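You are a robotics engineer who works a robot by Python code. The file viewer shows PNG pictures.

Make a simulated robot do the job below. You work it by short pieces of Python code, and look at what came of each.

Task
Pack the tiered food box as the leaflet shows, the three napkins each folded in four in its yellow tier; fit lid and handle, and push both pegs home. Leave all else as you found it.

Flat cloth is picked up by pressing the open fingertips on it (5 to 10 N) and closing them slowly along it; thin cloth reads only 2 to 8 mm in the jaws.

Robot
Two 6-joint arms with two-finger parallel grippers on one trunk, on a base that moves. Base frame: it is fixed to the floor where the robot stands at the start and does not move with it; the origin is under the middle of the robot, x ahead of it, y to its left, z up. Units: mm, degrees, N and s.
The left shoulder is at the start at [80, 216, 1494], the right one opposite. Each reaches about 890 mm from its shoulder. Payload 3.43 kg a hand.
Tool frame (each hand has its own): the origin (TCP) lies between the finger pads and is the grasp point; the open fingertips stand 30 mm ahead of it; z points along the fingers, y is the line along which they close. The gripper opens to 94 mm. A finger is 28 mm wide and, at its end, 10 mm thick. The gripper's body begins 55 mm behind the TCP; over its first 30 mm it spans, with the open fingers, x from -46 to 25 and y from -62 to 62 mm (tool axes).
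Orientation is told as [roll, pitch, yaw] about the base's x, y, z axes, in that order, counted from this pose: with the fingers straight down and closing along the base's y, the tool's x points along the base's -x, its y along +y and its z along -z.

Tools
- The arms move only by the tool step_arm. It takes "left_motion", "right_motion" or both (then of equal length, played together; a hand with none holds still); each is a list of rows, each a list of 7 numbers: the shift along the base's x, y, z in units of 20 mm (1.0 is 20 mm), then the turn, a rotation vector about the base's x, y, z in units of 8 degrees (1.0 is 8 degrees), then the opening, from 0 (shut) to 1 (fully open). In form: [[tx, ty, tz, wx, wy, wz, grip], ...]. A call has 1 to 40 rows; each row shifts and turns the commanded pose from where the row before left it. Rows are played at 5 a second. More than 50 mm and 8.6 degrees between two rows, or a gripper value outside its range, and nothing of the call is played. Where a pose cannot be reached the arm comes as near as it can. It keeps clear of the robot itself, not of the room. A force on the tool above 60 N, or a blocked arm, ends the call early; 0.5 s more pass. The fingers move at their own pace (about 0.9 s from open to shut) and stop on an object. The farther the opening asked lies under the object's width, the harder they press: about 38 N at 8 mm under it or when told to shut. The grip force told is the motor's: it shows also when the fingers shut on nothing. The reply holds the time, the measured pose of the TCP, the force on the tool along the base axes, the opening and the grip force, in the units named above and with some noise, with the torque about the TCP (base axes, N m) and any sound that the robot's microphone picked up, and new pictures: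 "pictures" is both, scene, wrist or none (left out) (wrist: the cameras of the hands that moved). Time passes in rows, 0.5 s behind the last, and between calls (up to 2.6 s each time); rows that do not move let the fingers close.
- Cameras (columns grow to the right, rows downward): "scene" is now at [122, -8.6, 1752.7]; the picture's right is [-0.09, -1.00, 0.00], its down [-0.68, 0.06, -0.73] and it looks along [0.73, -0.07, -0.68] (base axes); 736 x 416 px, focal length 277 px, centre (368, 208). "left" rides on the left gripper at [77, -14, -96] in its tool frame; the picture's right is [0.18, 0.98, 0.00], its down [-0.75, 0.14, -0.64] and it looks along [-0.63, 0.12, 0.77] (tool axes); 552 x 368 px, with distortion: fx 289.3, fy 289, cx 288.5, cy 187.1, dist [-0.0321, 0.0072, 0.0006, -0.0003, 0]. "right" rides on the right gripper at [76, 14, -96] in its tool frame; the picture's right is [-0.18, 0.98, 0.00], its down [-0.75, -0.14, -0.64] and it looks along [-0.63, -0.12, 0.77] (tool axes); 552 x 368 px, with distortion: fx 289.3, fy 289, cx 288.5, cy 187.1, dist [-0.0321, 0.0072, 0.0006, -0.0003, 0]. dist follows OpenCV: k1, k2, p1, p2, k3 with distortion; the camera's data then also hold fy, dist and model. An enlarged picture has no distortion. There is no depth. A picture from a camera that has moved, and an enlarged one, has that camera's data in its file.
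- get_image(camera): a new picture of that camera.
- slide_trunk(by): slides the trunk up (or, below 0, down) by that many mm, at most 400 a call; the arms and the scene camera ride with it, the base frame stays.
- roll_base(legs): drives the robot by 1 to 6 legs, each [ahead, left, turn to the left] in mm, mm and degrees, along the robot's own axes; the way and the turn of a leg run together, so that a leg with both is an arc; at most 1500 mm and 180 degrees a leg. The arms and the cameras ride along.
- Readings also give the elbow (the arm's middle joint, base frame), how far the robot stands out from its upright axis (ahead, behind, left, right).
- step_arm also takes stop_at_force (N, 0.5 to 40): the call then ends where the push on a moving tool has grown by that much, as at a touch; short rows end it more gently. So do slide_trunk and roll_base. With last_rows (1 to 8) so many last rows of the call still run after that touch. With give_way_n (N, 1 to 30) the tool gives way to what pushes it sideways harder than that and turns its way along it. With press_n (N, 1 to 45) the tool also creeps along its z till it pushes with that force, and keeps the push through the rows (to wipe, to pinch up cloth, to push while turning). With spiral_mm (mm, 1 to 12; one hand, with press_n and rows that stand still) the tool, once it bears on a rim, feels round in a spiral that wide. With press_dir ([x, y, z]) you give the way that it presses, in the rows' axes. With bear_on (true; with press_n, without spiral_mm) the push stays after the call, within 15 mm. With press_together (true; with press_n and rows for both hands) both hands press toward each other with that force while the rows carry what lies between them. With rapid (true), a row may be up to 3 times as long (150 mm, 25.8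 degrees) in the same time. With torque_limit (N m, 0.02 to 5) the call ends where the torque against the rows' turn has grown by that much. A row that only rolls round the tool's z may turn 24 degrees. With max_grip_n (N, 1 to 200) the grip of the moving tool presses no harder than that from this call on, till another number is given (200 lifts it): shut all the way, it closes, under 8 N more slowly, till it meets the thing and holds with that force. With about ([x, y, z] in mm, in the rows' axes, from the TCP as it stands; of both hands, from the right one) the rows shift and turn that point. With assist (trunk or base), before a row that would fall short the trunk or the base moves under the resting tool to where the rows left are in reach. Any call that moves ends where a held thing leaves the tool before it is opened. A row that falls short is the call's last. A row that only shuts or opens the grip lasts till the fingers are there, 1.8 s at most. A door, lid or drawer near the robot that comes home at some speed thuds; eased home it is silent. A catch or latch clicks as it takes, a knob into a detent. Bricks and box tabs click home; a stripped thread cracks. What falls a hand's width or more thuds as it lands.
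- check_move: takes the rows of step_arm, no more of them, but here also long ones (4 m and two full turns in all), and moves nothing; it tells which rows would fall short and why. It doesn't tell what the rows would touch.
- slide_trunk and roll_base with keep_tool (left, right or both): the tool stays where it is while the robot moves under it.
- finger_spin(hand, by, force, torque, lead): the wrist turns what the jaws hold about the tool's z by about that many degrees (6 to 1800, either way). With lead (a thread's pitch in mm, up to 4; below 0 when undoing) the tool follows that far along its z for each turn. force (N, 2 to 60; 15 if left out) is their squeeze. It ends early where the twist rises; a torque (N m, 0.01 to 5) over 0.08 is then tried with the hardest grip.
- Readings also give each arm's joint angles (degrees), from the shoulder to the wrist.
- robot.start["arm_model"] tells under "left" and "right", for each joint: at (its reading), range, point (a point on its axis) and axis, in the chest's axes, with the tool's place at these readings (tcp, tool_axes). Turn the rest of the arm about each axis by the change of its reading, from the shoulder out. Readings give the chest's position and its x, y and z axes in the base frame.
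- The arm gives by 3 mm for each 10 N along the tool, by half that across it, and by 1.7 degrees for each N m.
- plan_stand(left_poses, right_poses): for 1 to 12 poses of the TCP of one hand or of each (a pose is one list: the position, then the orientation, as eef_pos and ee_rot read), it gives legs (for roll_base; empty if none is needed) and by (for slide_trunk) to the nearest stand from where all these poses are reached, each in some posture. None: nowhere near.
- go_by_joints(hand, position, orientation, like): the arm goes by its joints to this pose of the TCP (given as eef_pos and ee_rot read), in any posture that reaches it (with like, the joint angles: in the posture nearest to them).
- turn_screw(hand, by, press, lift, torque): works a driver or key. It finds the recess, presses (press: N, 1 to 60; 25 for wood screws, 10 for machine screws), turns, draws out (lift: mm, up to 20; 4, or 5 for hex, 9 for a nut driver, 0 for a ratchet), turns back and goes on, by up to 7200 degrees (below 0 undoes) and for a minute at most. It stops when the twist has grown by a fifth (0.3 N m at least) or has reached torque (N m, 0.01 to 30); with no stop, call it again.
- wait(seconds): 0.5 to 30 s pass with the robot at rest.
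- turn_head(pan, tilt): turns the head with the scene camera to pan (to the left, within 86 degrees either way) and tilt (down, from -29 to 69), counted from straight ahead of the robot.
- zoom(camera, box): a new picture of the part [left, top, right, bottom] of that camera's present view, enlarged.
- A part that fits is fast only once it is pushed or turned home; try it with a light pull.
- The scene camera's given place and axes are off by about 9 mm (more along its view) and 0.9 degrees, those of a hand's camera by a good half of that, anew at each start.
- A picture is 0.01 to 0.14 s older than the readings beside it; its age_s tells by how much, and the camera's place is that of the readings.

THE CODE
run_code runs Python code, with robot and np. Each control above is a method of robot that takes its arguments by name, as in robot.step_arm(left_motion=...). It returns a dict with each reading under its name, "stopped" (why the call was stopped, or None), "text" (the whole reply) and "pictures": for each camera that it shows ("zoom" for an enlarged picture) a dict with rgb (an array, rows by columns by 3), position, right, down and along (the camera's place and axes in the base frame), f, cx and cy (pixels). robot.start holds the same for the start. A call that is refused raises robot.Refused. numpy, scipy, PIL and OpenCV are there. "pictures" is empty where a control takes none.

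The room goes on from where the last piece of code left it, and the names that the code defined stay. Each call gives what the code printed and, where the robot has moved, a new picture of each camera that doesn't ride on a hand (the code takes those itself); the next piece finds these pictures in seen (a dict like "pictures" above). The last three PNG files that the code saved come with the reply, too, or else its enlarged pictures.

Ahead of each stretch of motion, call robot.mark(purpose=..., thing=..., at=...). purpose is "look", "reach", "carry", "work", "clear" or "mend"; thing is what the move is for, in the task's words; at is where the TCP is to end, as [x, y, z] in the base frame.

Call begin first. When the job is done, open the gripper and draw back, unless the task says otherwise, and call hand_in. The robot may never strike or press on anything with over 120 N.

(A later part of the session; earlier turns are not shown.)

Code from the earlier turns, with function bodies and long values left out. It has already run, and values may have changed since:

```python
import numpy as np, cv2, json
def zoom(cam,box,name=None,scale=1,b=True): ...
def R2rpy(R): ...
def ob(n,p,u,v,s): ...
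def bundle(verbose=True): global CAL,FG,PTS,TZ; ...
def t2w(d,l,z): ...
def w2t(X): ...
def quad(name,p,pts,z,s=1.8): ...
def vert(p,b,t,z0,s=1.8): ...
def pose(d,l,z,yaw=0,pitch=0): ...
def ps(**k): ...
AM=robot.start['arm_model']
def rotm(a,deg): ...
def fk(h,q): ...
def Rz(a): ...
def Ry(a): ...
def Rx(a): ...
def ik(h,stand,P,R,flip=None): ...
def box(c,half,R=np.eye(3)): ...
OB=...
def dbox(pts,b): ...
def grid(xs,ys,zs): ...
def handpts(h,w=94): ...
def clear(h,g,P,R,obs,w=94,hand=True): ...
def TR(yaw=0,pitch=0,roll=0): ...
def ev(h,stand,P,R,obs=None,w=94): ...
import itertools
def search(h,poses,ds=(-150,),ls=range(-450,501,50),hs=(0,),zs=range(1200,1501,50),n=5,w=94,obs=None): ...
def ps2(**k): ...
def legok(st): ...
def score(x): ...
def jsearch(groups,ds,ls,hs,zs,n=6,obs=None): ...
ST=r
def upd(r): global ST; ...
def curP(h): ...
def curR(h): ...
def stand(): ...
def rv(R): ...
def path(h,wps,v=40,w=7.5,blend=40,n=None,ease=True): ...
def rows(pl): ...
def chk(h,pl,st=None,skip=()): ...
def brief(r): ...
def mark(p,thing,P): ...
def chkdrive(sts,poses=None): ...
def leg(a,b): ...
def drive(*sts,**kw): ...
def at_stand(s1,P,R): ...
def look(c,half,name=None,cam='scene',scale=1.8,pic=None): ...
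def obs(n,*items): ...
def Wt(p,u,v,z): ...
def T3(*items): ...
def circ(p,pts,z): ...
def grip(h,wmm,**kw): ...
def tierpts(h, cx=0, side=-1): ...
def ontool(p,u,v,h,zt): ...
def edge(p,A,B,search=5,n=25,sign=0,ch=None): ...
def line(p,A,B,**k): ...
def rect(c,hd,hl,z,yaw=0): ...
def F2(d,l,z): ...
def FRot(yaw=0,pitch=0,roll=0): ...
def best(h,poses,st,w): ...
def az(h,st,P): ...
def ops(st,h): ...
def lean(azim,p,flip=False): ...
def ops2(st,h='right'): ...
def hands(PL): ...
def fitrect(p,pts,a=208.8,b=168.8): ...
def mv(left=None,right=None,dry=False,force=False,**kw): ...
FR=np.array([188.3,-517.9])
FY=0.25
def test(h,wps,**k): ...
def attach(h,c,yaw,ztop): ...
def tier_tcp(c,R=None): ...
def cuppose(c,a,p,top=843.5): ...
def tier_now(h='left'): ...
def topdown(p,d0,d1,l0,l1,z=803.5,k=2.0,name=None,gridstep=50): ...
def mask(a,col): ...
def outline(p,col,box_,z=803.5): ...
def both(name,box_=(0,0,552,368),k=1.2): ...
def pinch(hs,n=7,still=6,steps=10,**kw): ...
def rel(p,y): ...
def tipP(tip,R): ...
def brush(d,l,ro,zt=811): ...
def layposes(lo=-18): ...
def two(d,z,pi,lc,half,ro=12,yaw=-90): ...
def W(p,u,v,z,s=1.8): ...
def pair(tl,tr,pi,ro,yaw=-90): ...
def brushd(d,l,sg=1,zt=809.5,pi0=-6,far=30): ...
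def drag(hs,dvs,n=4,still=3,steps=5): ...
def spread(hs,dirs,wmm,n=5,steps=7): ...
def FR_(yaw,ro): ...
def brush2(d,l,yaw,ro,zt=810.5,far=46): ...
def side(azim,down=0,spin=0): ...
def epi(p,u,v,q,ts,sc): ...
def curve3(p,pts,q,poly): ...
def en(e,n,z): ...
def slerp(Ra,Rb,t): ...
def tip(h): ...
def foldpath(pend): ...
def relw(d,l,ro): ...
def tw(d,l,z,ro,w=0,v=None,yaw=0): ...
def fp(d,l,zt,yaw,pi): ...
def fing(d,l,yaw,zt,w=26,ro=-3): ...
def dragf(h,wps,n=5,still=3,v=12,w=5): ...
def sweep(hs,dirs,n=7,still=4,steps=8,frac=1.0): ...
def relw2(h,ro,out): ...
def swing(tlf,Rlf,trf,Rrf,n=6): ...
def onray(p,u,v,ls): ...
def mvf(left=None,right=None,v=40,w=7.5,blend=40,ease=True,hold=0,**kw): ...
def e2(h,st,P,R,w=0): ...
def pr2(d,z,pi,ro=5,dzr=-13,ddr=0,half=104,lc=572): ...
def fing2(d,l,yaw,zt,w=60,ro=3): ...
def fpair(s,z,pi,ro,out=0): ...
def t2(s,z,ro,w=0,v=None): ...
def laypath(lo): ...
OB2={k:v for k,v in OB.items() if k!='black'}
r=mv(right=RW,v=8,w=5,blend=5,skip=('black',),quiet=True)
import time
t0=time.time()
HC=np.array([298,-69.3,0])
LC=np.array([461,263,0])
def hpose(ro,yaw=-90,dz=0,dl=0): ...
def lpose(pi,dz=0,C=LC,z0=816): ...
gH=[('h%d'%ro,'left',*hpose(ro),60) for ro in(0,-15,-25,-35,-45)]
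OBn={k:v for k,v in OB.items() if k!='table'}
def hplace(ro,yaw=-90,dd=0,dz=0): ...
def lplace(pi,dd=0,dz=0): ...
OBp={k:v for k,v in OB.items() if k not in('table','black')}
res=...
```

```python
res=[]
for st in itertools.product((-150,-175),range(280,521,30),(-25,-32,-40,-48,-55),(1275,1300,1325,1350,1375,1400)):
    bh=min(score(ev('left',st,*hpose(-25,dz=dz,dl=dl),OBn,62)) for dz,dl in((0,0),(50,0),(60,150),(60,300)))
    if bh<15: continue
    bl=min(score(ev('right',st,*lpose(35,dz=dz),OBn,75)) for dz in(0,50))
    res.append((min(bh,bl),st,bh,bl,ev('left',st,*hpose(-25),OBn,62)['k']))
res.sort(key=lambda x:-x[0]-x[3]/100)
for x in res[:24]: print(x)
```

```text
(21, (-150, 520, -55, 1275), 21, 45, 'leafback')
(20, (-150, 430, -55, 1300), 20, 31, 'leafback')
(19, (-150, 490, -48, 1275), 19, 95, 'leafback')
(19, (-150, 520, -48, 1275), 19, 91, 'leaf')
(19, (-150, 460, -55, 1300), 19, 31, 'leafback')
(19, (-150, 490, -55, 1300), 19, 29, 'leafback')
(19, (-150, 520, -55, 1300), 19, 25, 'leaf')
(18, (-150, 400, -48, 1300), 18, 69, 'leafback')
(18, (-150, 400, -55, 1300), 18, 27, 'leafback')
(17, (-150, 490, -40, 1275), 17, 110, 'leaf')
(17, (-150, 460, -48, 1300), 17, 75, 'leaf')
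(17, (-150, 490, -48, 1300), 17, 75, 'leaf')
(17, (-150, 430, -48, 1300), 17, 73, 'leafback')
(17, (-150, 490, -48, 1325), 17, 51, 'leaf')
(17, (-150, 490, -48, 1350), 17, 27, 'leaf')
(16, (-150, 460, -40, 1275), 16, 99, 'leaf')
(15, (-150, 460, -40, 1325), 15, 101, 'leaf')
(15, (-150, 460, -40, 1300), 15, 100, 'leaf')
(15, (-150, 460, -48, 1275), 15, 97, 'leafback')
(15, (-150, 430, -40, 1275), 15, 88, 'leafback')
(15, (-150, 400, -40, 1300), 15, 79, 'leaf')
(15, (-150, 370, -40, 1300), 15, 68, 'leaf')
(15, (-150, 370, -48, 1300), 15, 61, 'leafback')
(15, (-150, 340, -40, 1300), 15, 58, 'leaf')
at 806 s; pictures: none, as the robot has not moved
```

```python
def hpose(ro,yaw=-90,dz=0,dl=0,pi=0,dd=0):
    R=Ry(-pi)@TR(yaw,0,ro); return tipP(HC+[dd,dl,804.5+11*abs(np.sin(np.radians(ro)))+dz+25*abs(np.sin(np.radians(pi)))],R),R
for pi_ in(-5,):
  res=[]
  for st in itertools.product((-150,),range(280,521,30),(-32,-40,-48,-55),(1275,1300,1325,1350,1375,1400)):
    es=[ev('left',st,*hpose(-25,dz=dz,dl=dl,pi=pi_,dd=dd),OBn,62) for dz,dl,dd in((0,0,0),(45,0,10),(50,150,30),(60,300,30))]
    bh=min(score(e) for e in es)
    if bh<15: continue
    bl=min(score(ev('right',st,*lpose(35,dz=dz),OBn,75)) for dz in(0,50))
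    res.append((min(bh,bl),st,bl,[(e['c'],e['k'],e['m'],e['D']) for e in es]))
  res.sort(key=lambda x:-x[0]-x[2]/100)
  for x in res[:14]: print(x)
```

```text
(30, (-150, 430, -40, 1325), 91, [(32, 'leaf', 45, 653), (31, 'leaf', 39, 638), (83, 'leafback', 22, 533), (168, 'leaf', 10, 438)])
(30, (-150, 460, -48, 1325), 53, [(36, 'leafback', 46, 648), (34, 'leaf', 38, 633), (83, 'leafback', 22, 526), (168, 'leaf', 10, 430)])
(29, (-150, 490, -48, 1325), 51, [(33, 'leaf', 32, 672), (37, 'leaf', 43, 657), (83, 'leafback', 24, 547), (168, 'leaf', 12, 445)])
(28, (-150, 400, -40, 1350), 69, [(29, 'leaf', 47, 642), (28, 'leaf', 39, 624), (83, 'leafback', 23, 525), (168, 'leaf', 12, 439)])
(27, (-150, 430, -40, 1350), 75, [(27, 'leaf', 38, 665), (31, 'leaf', 44, 648), (83, 'leafback', 26, 545), (168, 'leaf', 14, 453)])
(27, (-150, 400, -32, 1325), 74, [(28, 'leaf', 42, 658), (27, 'leaf', 40, 643), (83, 'leafback', 22, 541), (168, 'leaf', 9, 449)])
(27, (-150, 460, -48, 1350), 27, [(31, 'leaf', 41, 660), (34, 'leaf', 43, 643), (83, 'leafback', 26, 538), (168, 'leaf', 14, 444)])
(25, (-150, 370, -40, 1350), 61, [(30, 'leaf', 42, 620), (25, 'leaf', 35, 602), (83, 'leafback', 21, 507), (168, 'leaf', 10, 428)])
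(25, (-150, 430, -48, 1350), 25, [(33, 'leaf', 46, 637), (31, 'leaf', 38, 619), (83, 'leafback', 23, 518), (168, 'leaf', 12, 430)])
(24, (-150, 460, -40, 1300), 100, [(34, 'leaf', 37, 666), (34, 'leaf', 41, 653), (83, 'leafback', 21, 543), (168, 'leaf', 8, 441)])
(24, (-150, 430, -32, 1300), 83, [(29, 'leaf', 33, 671), (30, 'leaf', 42, 658), (83, 'leafback', 21, 550), (168, 'leaf', 8, 451)])
(24, (-150, 400, -40, 1325), 81, [(35, 'leaf', 42, 629), (29, 'leaf', 34, 614), (83, 'leafback', 19, 513), (168, 'leaf', 8, 425)])
(24, (-150, 490, -48, 1300), 75, [(36, 'leafback', 40, 661), (37, 'leaf', 40, 648), (83, 'leafback', 20, 536), (168, 'leaf', 8, 432)])
(24, (-150, 370, -32, 1325), 63, [(30, 'leaf', 42, 635), (25, 'leaf', 35, 619), (83, 'leafback', 19, 521), (168, 'leaf', 8, 436)])
at 806 s; pictures: none, as the robot has not moved
```

```python
SH=(-150,410,-40,1335)
Pr,Rr=at_stand(SH,np.array([105,190,925.]),TR(-35,22,0)); Pl,Rl=at_stand(SH,np.array([330,520,915.]),Ry(-12)@TR(-90,0,-25))
print(Pr,R2rpy(Rr),Pl,R2rpy(Rl))
RW=[(*fp(-140,-30,1085,-80,30),30),(Pr,Rr,70)]
PL=mv(left=[(Pl,Rl,45)],right=RW,v=30,w=7,dry=True); print(hands(PL))
chkdrive([(-400,330,0),SH[:3],SH],{'left':(Pl,Rl),'right':(Pr,Rr)})
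```

```text
[ -71.3 -432.4 1037.4] [ 13.  -17.9   2.9] [-110.5  -34.9 1027.4] [ 13.2 -24.4 -55.6]
left rows 16 clear (124, 'leaf', 0) margin 1 D 377 qend [59.0, -12.0, 0.0, 131.0, 30.0, -114.0, -98.0]
right rows 16 clear (78, 'black', 0) margin 7 D 397 qend [-39.0, -11.0, 0.0, 134.0, 0.0, -101.0, 34.0]
every row is in reach
(212, 16)
left drive clear (93, 'table', 2, np.float64(1.0)) ends [330. 520. 915.] [ 13.2 -24.4 -95.5]
right drive clear (45, 'leaf', 2, np.float64(1.0)) ends [105. 190. 925.] [ 13.  -17.9 -37.1]
at 806 s; pictures: scene
```

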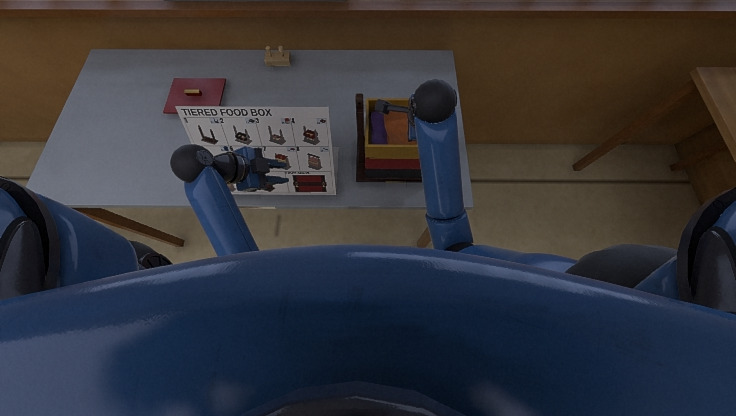

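```python
Pr,Rr=at_stand(SH,np.array([120,215,920.]),TR(-35,22,0)); Pl,Rl=at_stand(SH,np.array([340,520,895.]),Ry(-14)@TR(-90,0,-25))
RW=[(*fp(-140,-30,1085,-80,30),30),(Pr,Rr,70)]
mark('clear','orange napkin',Pr)
r=mv(left=[(Pl,Rl,45)],right=RW,v=30,w=7)
p=look(F2(0,0,1000),170,'z.png')
chkdrive([(-400,330,0),SH[:3],SH])
```

```text
left hand would fall short: row 13, 14, 15, 16 (row 13: the arm would meet the robot's body; short by 3.0 mm and 1.0 degrees; no clear posture reaches the last pose from here; it does with the base -71.0 mm ahead and 71.0 to the left; it does with the tool turned by [-9.0, -11.0, -4.0] degrees about the base axes; with assist the robot looks for a place from which the rows are in reach)
Traceback (most recent call last):
  File "code353", line 4, in <module>
    r=mv(left=[(Pl,Rl,45)],right=RW,v=30,w=7)
  File "code52", line 20, in mv
    if 'every row is in reach' not in t: print(t); raise RuntimeError('not moved')
                                                   ^^^^^^^^^^^^^^^^^^^^^^^^^^^^^^^
RuntimeError: not moved
at 806 s; pictures: scene
```

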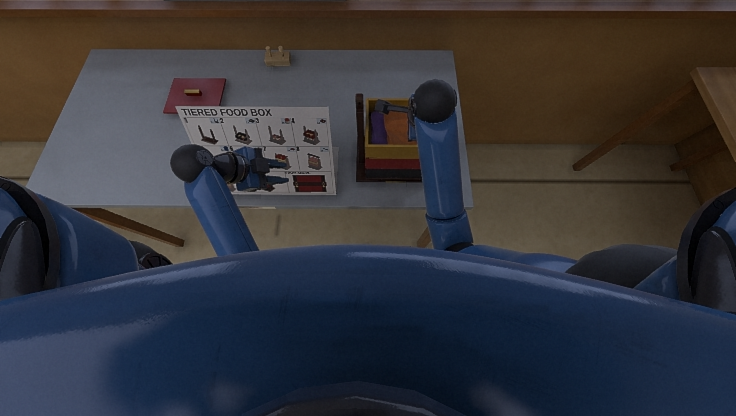

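```python
Pl,Rl=at_stand(SH,np.array([385,505,915.]),Ry(-14)@TR(-90,0,-22))
r=mv(left=[(Pl,Rl,45)],right=RW,v=30,w=7)
p=look(F2(0,0,1000),170,'z.png')
chkdrive([(-400,330,0),SH[:3],SH])
```

```text
left rows 16 clear (124, 'leaf', 0) margin 5 D 378 qend [51.0, -5.0, 0.0, 126.0, 26.0, -109.0, -93.0]
right rows 16 clear (78, 'black', 0) margin 7 D 397 qend [-45.0, -8.0, 0.0, 131.0, -2.0, -100.0, 39.0]
t810 
 l P[ -59.1  -11.6 1027.1] rot[ 15.  -21.3 -55.6] F[ 0.1  0.8 -0.4] T[-0.24, 0.1, -0.23] w45.1 g0
 r P[ -75.6 -403.6 1032.3] rot[ 13.1 -17.9   3. ] F[-0.4  0.8  0. ] T[-0.19, -0.11, 0.0] w69.9 g0
 stand [-408.  -427.1   -0.1 1447.4] ["left joints allow a turn about the tool's z of: [70.0, -260.0]", "right joints allow a turn about the tool's z of: [130.0, -210.0]"]
left drive clear (91, 'table', 2, np.float64(1.0)) ends [384.2 504.8 914.7] [ 15.  -21.3 -95.5]
right drive clear (47, 'leaf', 2, np.float64(1.0)) ends [120.  214.7 919.9] [ 13.1 -17.9 -36.9]
at 810 s; pictures: scene, z.png
```

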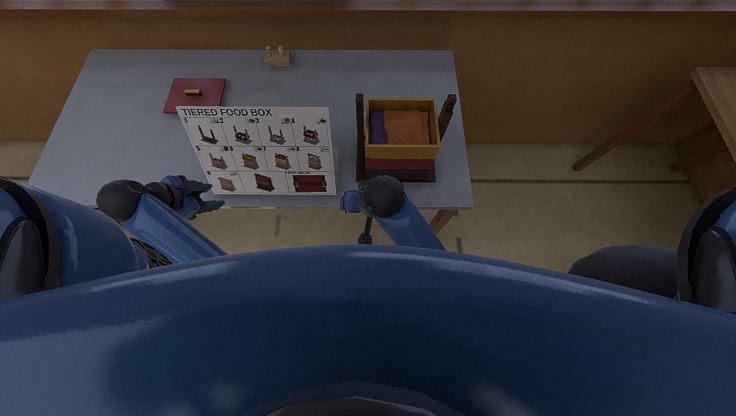

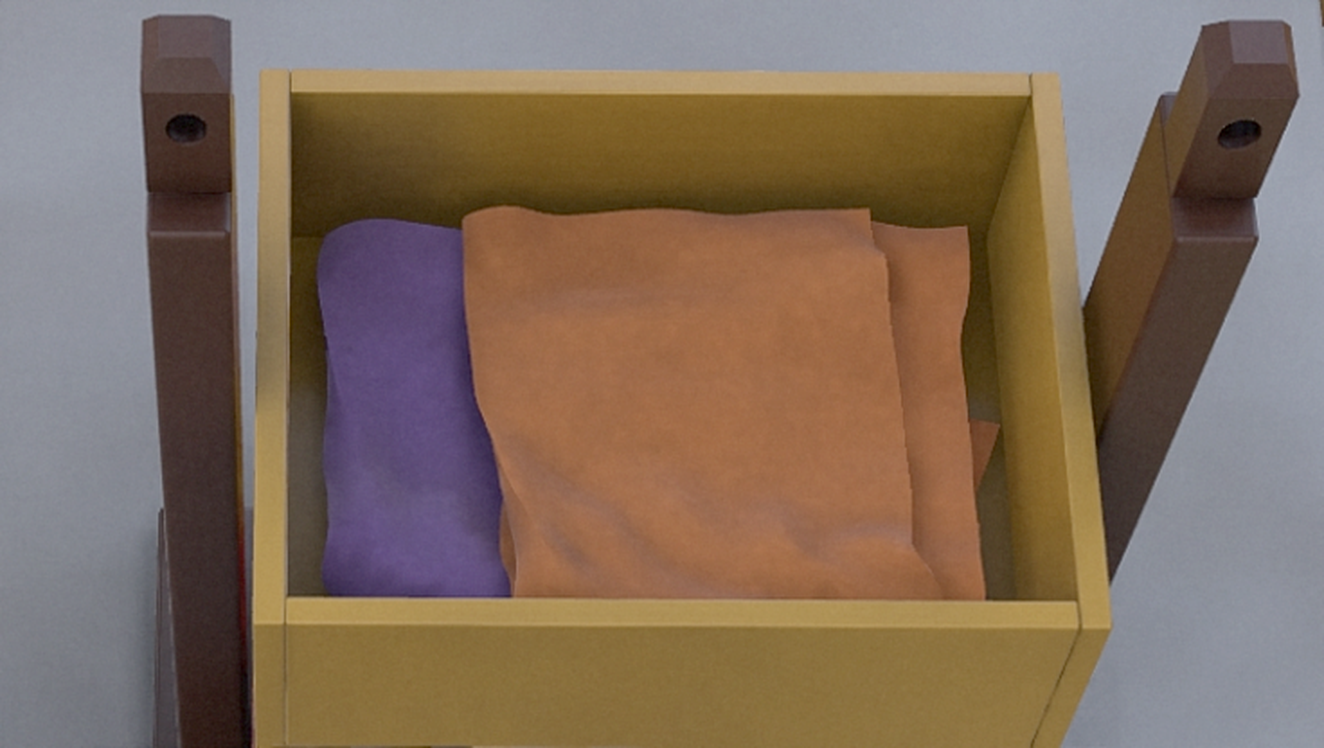

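```python
p1=look(F2(10,-60,985),70,'y.png')
_=topdown(p,FR[0]-90,FR[0]+95,FR[1]-110,FR[1]+110,name='x.png',k=4.5,z=985,gridstep=25)
for uv,z in [((868,208),992),((968,226),980),((998,422),968),((463,215),995),((880,250),992)]:
    X=Wt(p,*uv,z); print(uv,X-[FR[0],FR[1],0])
```

```text
(868, 208) [ 59.9 -57.  992. ]
(968, 226) [ 64.3 -86.2 980. ]
(998, 422) [ 10.2 -93.3 968. ]
(463, 215) [ 53.7  50.7 995. ]
(880, 250) [ 46.3 -59.5 992. ]
at 810 s; pictures: y.png, x.png
```

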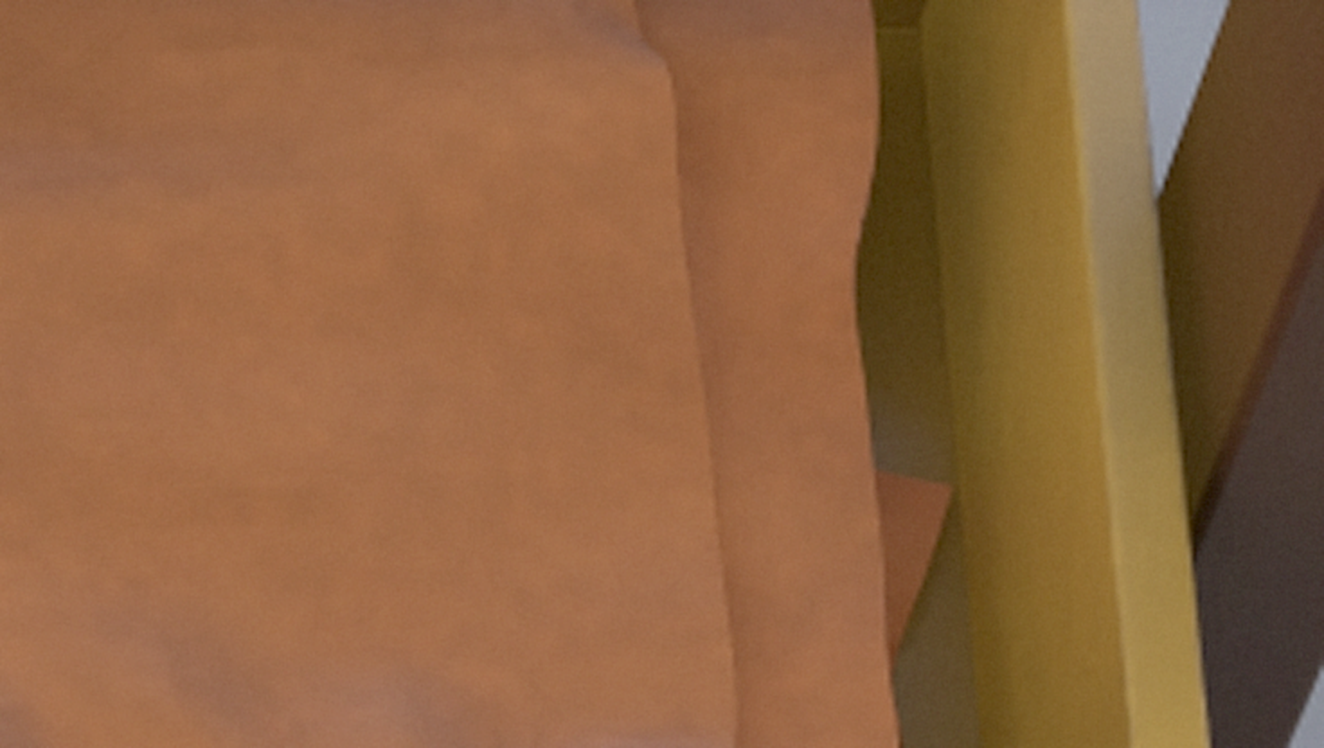

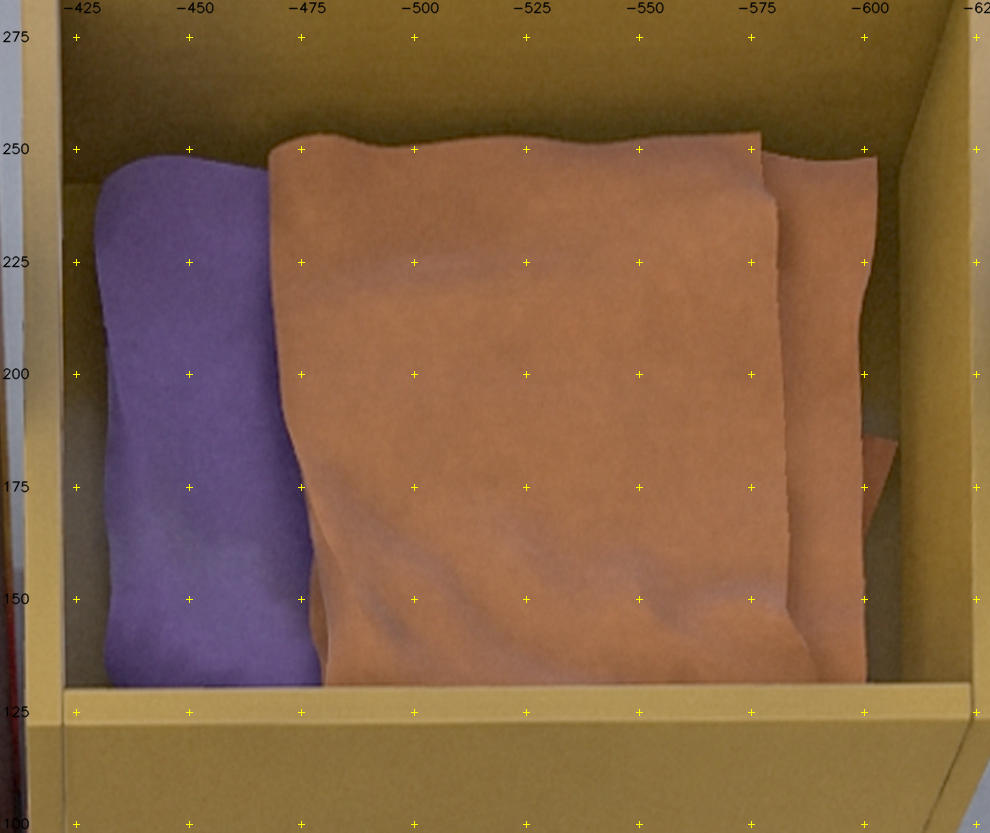

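```python
def fq(d,l,zt,pi,ro,yaw=0):
    R=Rz(FY)@Ry(-pi)@Rz(yaw)@TR(0,0,ro); return tipP(F2(d,l,zt),R),R
print(ev('right',stand(),*fq(-15,-31,985,14,4),OB2,72),ev('right',stand(),*fq(-48,-31,985,14,4),OB2,72),ev('right',stand(),*fq(-15,-31,1035,16,4),OB2,72))
RW=[(*fq(-150,0,1050,26,0),72),(*fq(-60,-28,1046,22,3),72),(*fq(-15,-30,1030,16,4),72)]
PL=mv(right=RW,v=30,dry=True,skip=('black',))
```

```text
{'q': [-10.0, 18.0, 0.0, 96.0, 2.0, -100.0, 10.0], 'm': 15, 'c': 18, 'k': 'postR', 'D': 509} {'q': [-11.0, 13.0, 0.0, 103.0, 1.0, -102.0, 10.0], 'm': 13, 'c': 21, 'k': 'postR', 'D': 481} {'q': [-10.0, 20.0, 0.0, 103.0, 1.0, -106.0, 10.0], 'm': 9, 'c': 21, 'k': 'postR', 'D': 482}
right rows 12 clear (21, 'postR', 12) margin 9 D 484 qend [-10.0, 19.0, 0.0, 103.0, 1.0, -106.0, 10.0]
every row is in reach
at 810 s; pictures: scene
```

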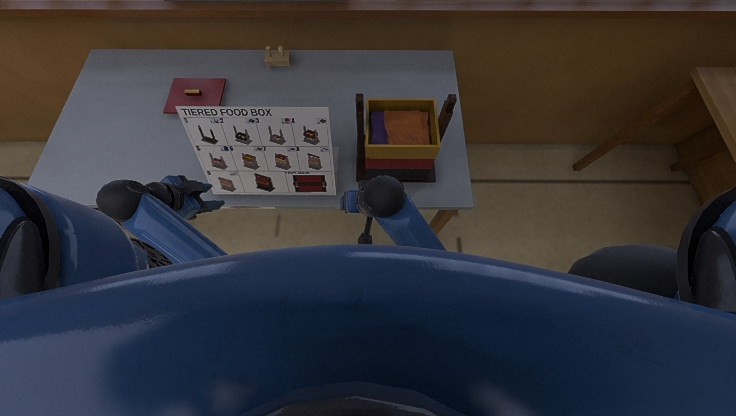

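```python
mark('mend','orange napkin',RW[-1][0])
p0=p
r=mv(right=RW,v=30,skip=('black',),quiet=True)
b=zoom('right',(0,0,552,368),'x.png',2.4); p=look(F2(0,0,1000),170,'z.png')
```

```text
t813 
 l P[ -59.1  -12.  1027.2] rot[ 15.  -21.3 -55.6] F[-0.   0.4 -0.6] T[-0.2, 0.07, -0.22] w45.1 g0
 r P[ 165.9 -549.9 1058.9] rot[  3.8 -15.9   0.2] F[-0.6 -0.5  0.8] T[-0.13, -0.09, 0.19] w69.9 g0
 stand [-408.1 -427.3   -0.1 1447.4] ["right joints allow a turn about the tool's z of: [160.0, -180.0]"]
at 813 s; pictures: scene, x.png, z.png
```

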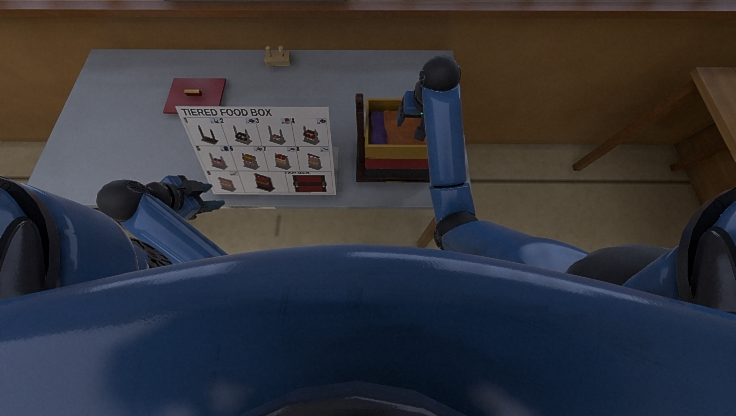

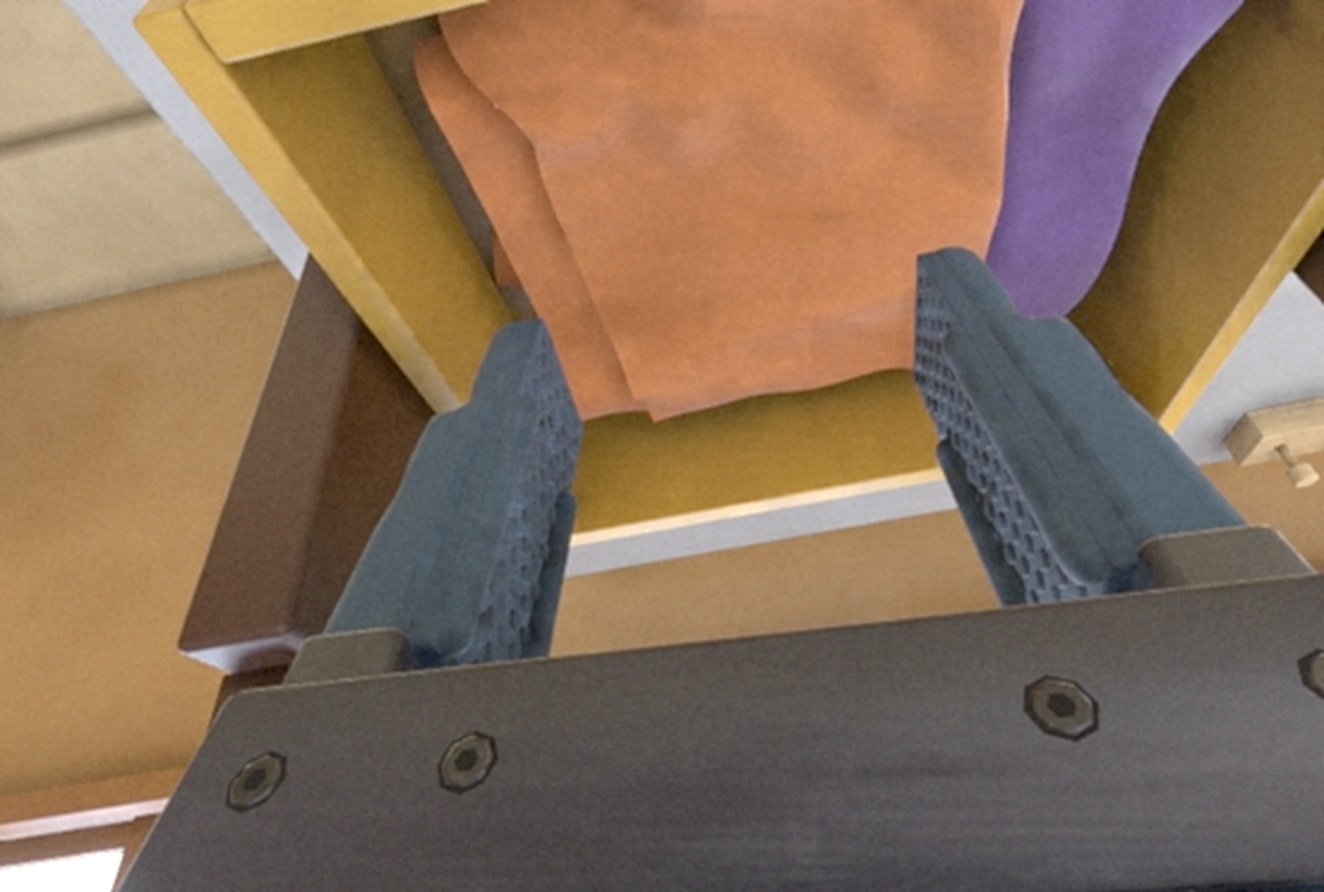

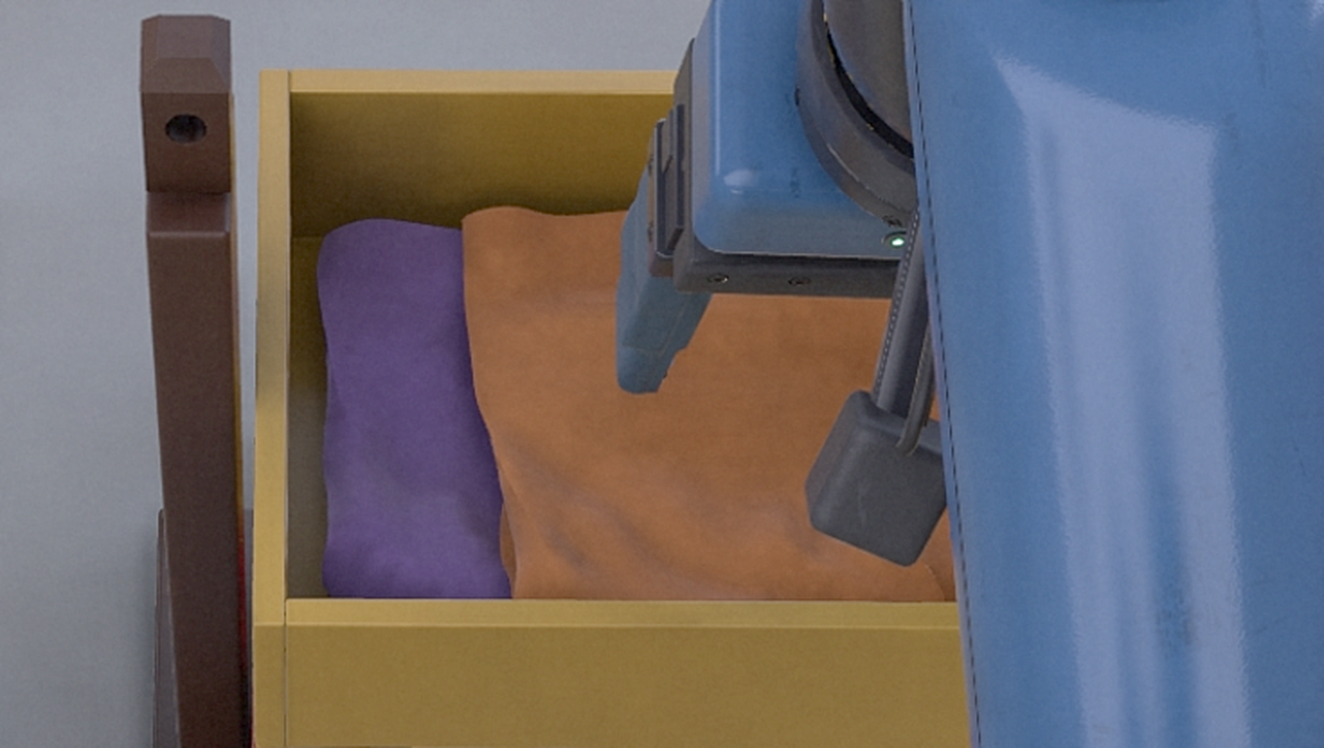

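```python
F0=np.array([FR[0],FR[1],0])
for nm,us,uw in [('A',(868,208),(655,421)),('C',(998,422),(497,284)),('kink',(912,543),(535,148)),('rimRR',(1028,96),(0,0))][:3]:
    X,e=T3((p0,*us),(b,*uw)); print(nm,X-F0,e)
for z in (970,980,990): print(z,Wt(b,420,42,z)-F0,Wt(b,440,20,z)-F0,Wt(b,1000,190,z)-F0,Wt(b,490,220,z)-F0)
print(Wt(b,228,62,1014.5)-F0)
```

```text
A [ 72.6 -60.1 976.8] [0.1, 0.1]
C [ 15.5 -95.8 959.2] [1.0, 1.0]
kink [-34.5 -66.1 977.4] [0.1, 0.1]
970 [-57.5 -82.5 970. ] [-60.5 -76.7 970. ] [  8.7  50.7 970. ] [-14.4 -85.5 970. ]
980 [-61.3 -79.3 980. ] [-64.1 -73.9 980. ] [  0.7  45.2 980. ] [-20.9 -82.1 980. ]
990 [-65.  -76.2 990. ] [-67.6 -71.1 990. ] [ -7.3  39.8 990. ] [-27.4 -78.8 990. ]
[ -77.2  -96.3 1014.5]
at 813 s; pictures: none, as the robot has not moved
```

```python
RW=[(*fq(-8,-32,990,14,6),None,10),(*fq(-8,-32,973,14,6),None,4),(*fq(-24,-32,973,14,6),None,4)]
mark('mend','orange napkin',RW[-1][0])
r=mv(right=RW,v=8,blend=2,skip=('black',),stop_at_force=8)
b=zoom('right',(0,0,552,368),'x.png',2.4); p=look(F2(0,0,1000),170,'z.png')
```

```text
right rows 14 clear (13, 'tenR', 8) margin 9 D 520 qend [-9.0, 16.0, 0.0, 97.0, 4.0, -98.0, 9.0]
t817 
 l P[ -59.1  -12.  1027.2] rot[ 15.  -21.3 -55.6] F[ 0.   0.5 -0.6] T[-0.2, 0.07, -0.23] w45.1 g0
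 r P[ 156.8 -553.4 1002. ] rot[  6.3 -14.    0. ] F[ 1.7 -0.4 -2.2] T[0.02, 0.19, 0.1] w72.2 g0
 stand [-408.1 -427.3   -0.1 1447.4] ["right joints allow a turn about the tool's z of: [160.0, -180.0]"]
at 818 s; pictures: scene, x.png, z.png
```

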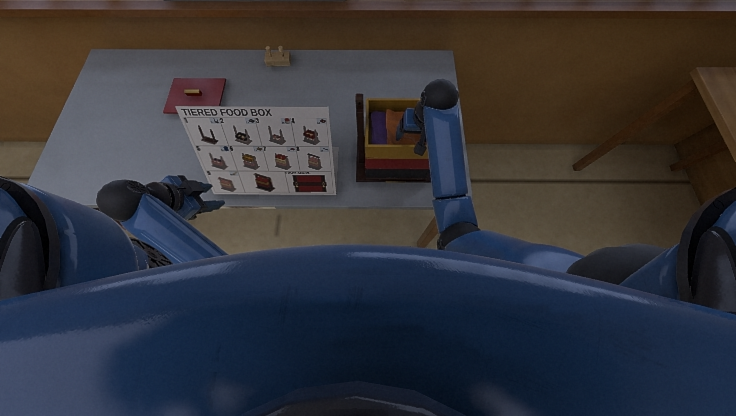

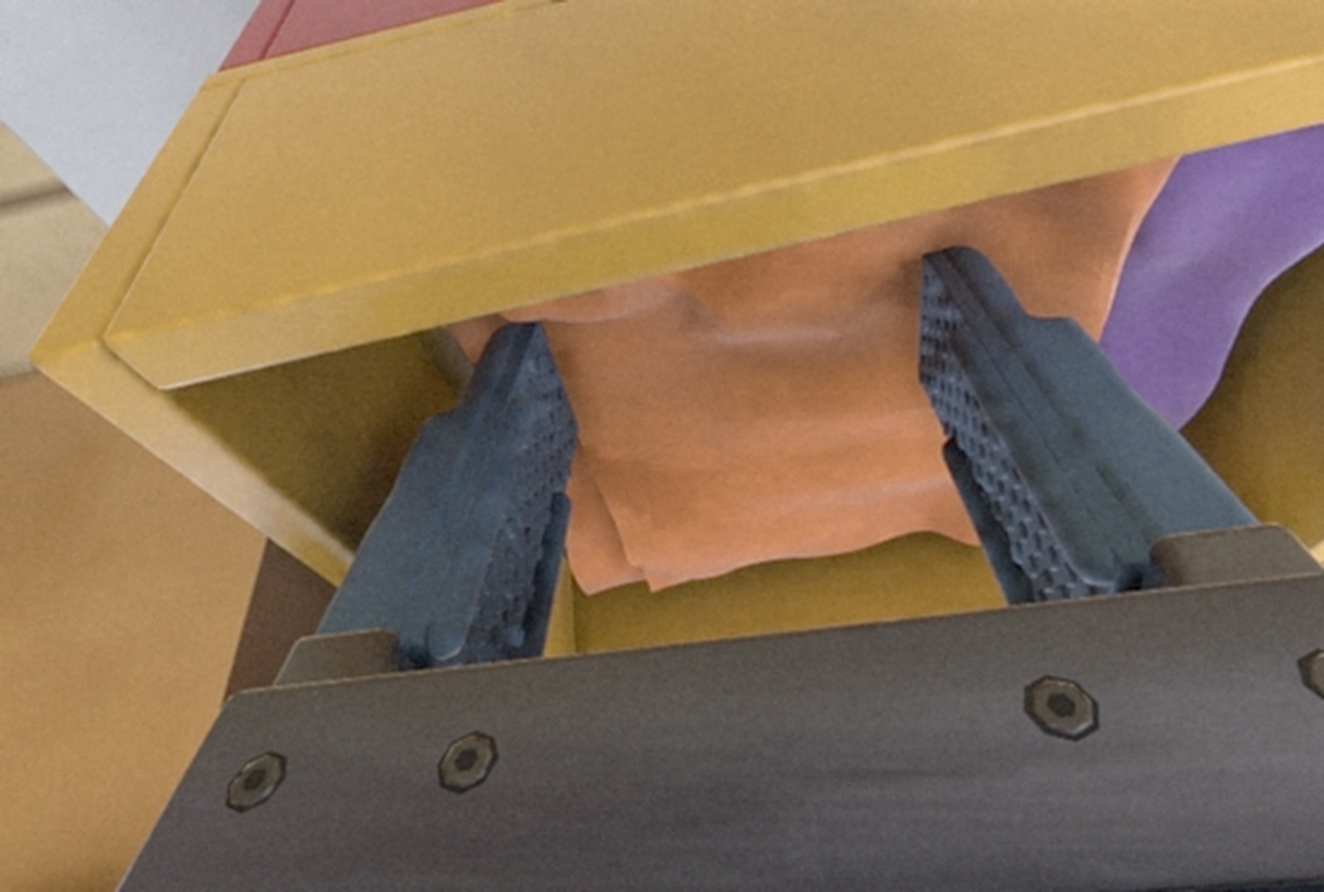

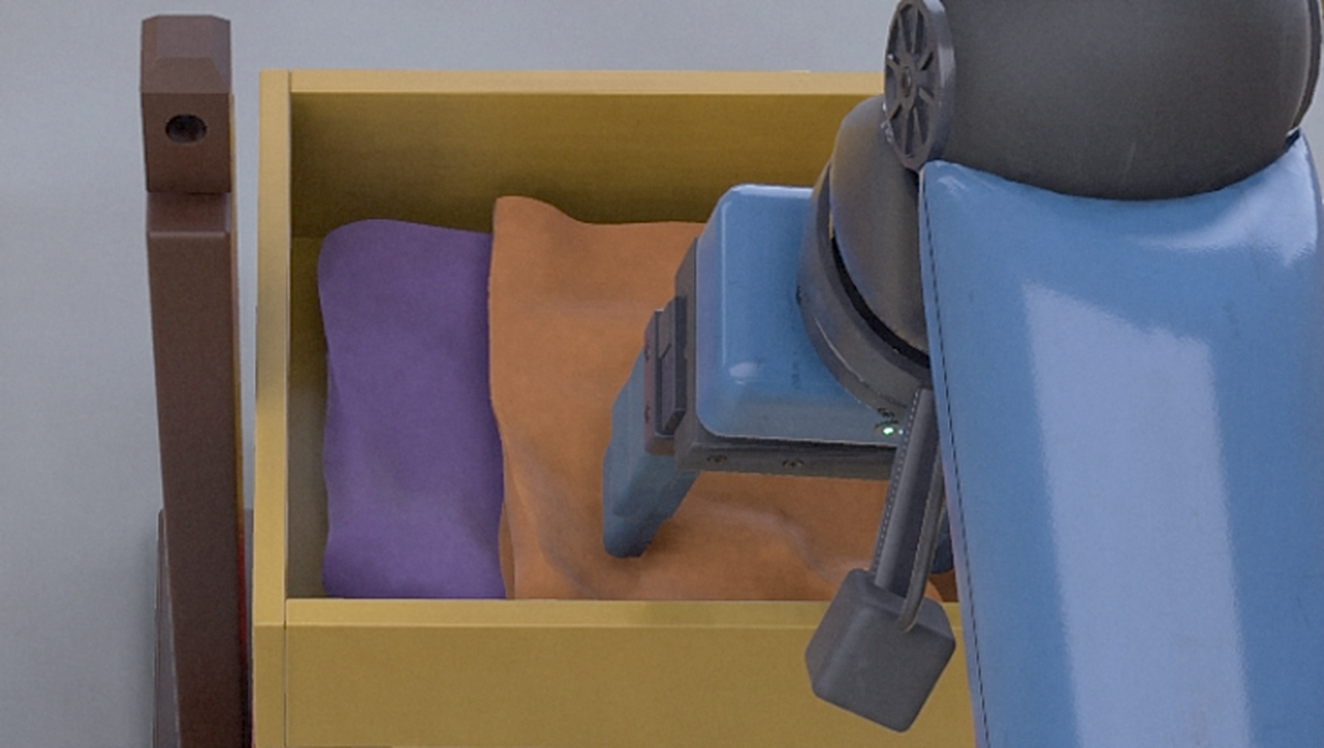

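```python
print(Wt(b,655,591,977)-F0,Wt(b,586,596,970)-F0,Wt(b,920,532,982)-F0)
print(Wt(p,497,198,988)-F0,Wt(p,620,223,982)-F0,Wt(p0,463,215,988)-F0,Wt(p0,620,213,982)-F0,Wt(p0,968,226,970)-F0)
```

```text
[ 68.4 -67.9 977. ] [ 75.8 -91.8 970. ] [ 56.1  12.6 982. ]
[ 65.3  41.2 988. ] [ 62.5   7.8 982. ] [ 59.5  50.3 988. ] [ 65.7   7.7 982. ] [ 72.6 -88.7 970. ]
at 818 s; pictures: none, as the robot has not moved
```

```python
RW=[(*fq(-24,-32,990,14,5),None,8),(*fq(-4,-33,990,13,5),None,10),(*fq(-4,-33,967.5,13,4.5),None,5),(*fq(-22,-33,967.5,13,4.5),None,4)]
mark('mend','orange napkin',RW[-1][0])
r=mv(right=RW,v=8,blend=3,skip=('black',),stop_at_force=10)
b=zoom('right',(0,0,552,368),'x.png',2.4); p=look(F2(0,0,1000),170,'z.png')
```

```text
right rows 15 clear (12, 'tenR', 0) margin 14 D 528 qend [-9.0, 17.0, 0.0, 95.0, 2.0, -98.0, 9.0]
t821 
 l P[ -59.1  -12.  1027.2] rot[ 15.  -21.3 -55.6] F[ 0.   0.5 -0.5] T[-0.21, 0.08, -0.22] w45.1 g0
 r P[ 159.7 -552.9  996.9] rot[  4.3 -12.9   0.5] F[ 2.5 -0.7  1.5] T[0.11, 0.28, 0.1] w72.2 g0
 stand [-408.1 -427.3   -0.1 1447.4] ["right joints allow a turn about the tool's z of: [160.0, -180.0]"]
at 821 s; pictures: scene, x.png, z.png
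```

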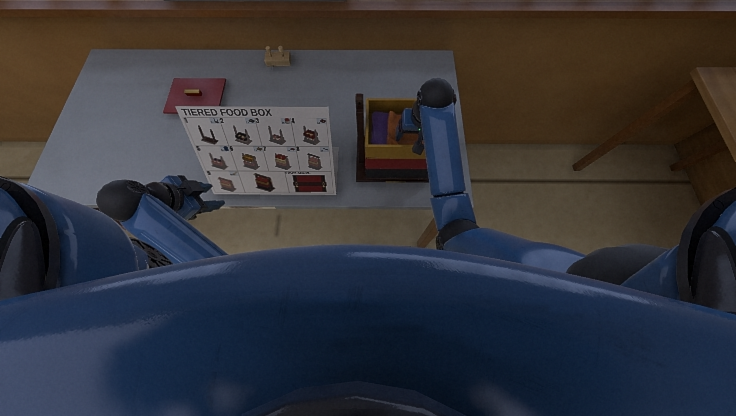

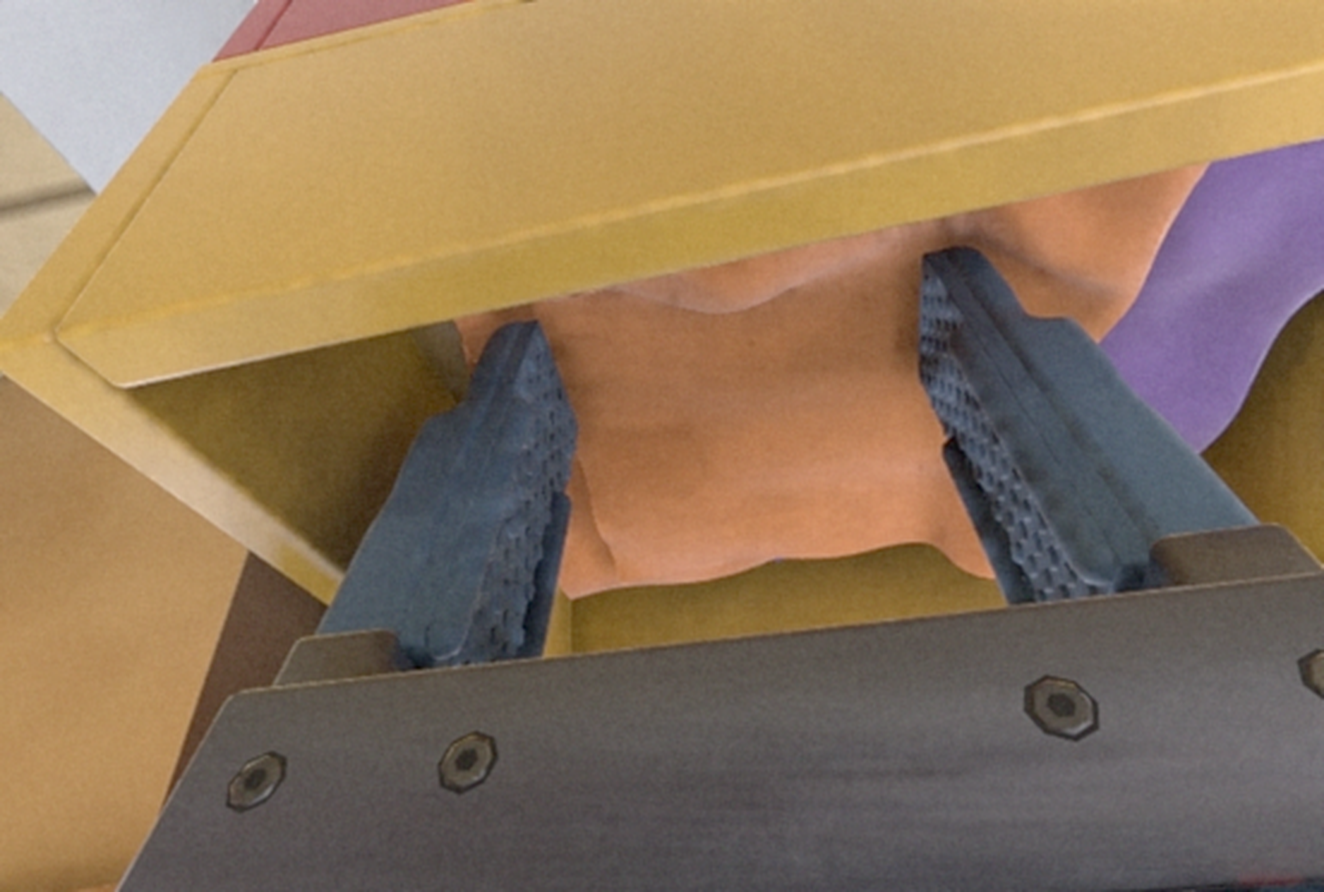

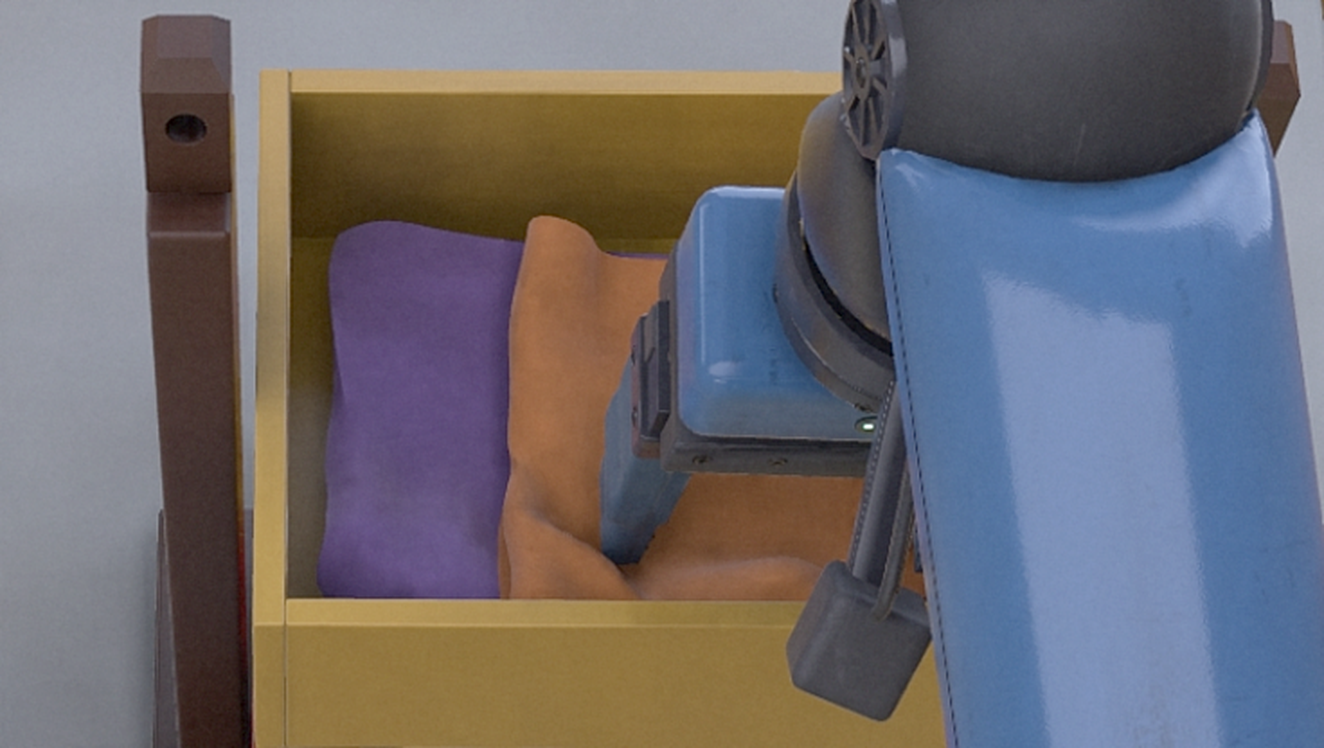

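```python
print(Wt(b,622,585,975)-F0,Wt(b,570,598,970)-F0,Wt(b,920,543,980)-F0, Wt(b,778,560,975)-F0)
print(Wt(p,535,216,988)-F0,Wt(p,640,258,978)-F0)
b2=zoom('right',(150,100,450,300),'x.png',2.4)
```

```text
[ 56.1 -75.2 975. ] [ 67.9 -94.5 970. ] [ 53.1   9.9 980. ] [ 57.8 -29.2 975. ]
[ 59.5  31.1 988. ] [ 54.3   2.2 978. ]
at 821 s; pictures: x.png
```

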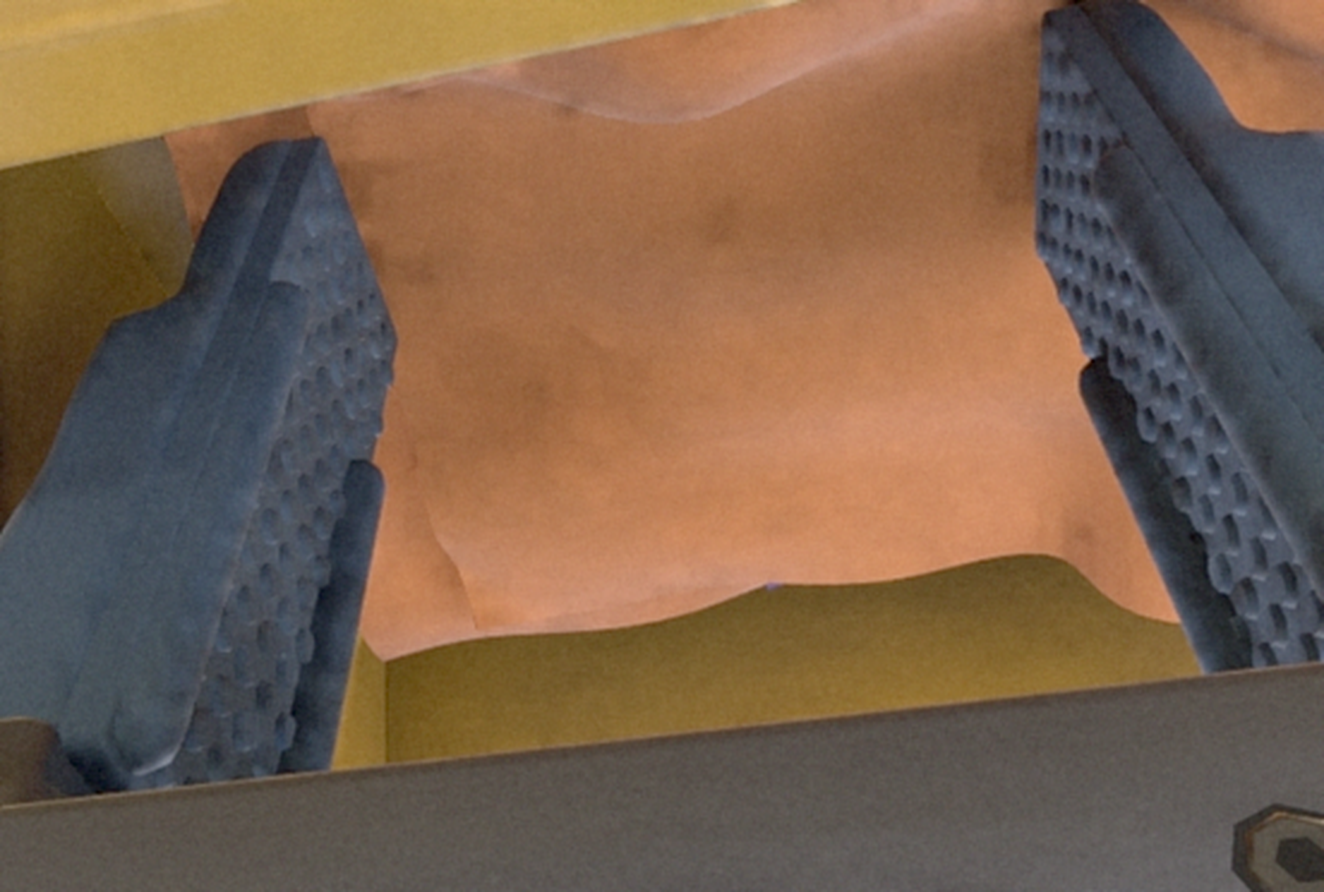

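```python
RW=[(*fq(-43,-33,968,11,4.5),None,4),(*fq(-43,-33,990,12,4),None,8),(*fq(-40,-25,1040,17,3),None,14)]
mark('mend','orange napkin',RW[-1][0])
r=mv(right=RW,v=8,blend=2,skip=('black',),stop_at_force=10)
b=zoom('right',(0,0,552,368),'x.png',2.4); p=look(F2(0,0,1000),170,'z.png')
```

```text
right rows 13 clear (16, 'postR', 0) margin 7 D 514 qend [-12.0, 16.0, 0.0, 109.0, -1.0, -108.0, 11.0]
t826 
 l P[ -58.9  -11.8 1027.1] rot[ 15.  -21.3 -55.6] F[ 0.   0.5 -0.6] T[-0.2, 0.08, -0.22] w45.1 g0
 r P[ 139.7 -544.7 1068.3] rot[  3.1 -17.1  -0.1] F[ 1.7 -0.1 -2.4] T[-0.18, 0.15, -0.07] w72.2 g0
 stand [-407.8 -427.2   -0.1 1447.4] ["right joints allow a turn about the tool's z of: [160.0, -180.0]"]
at 826 s; pictures: scene, x.png, z.png
```

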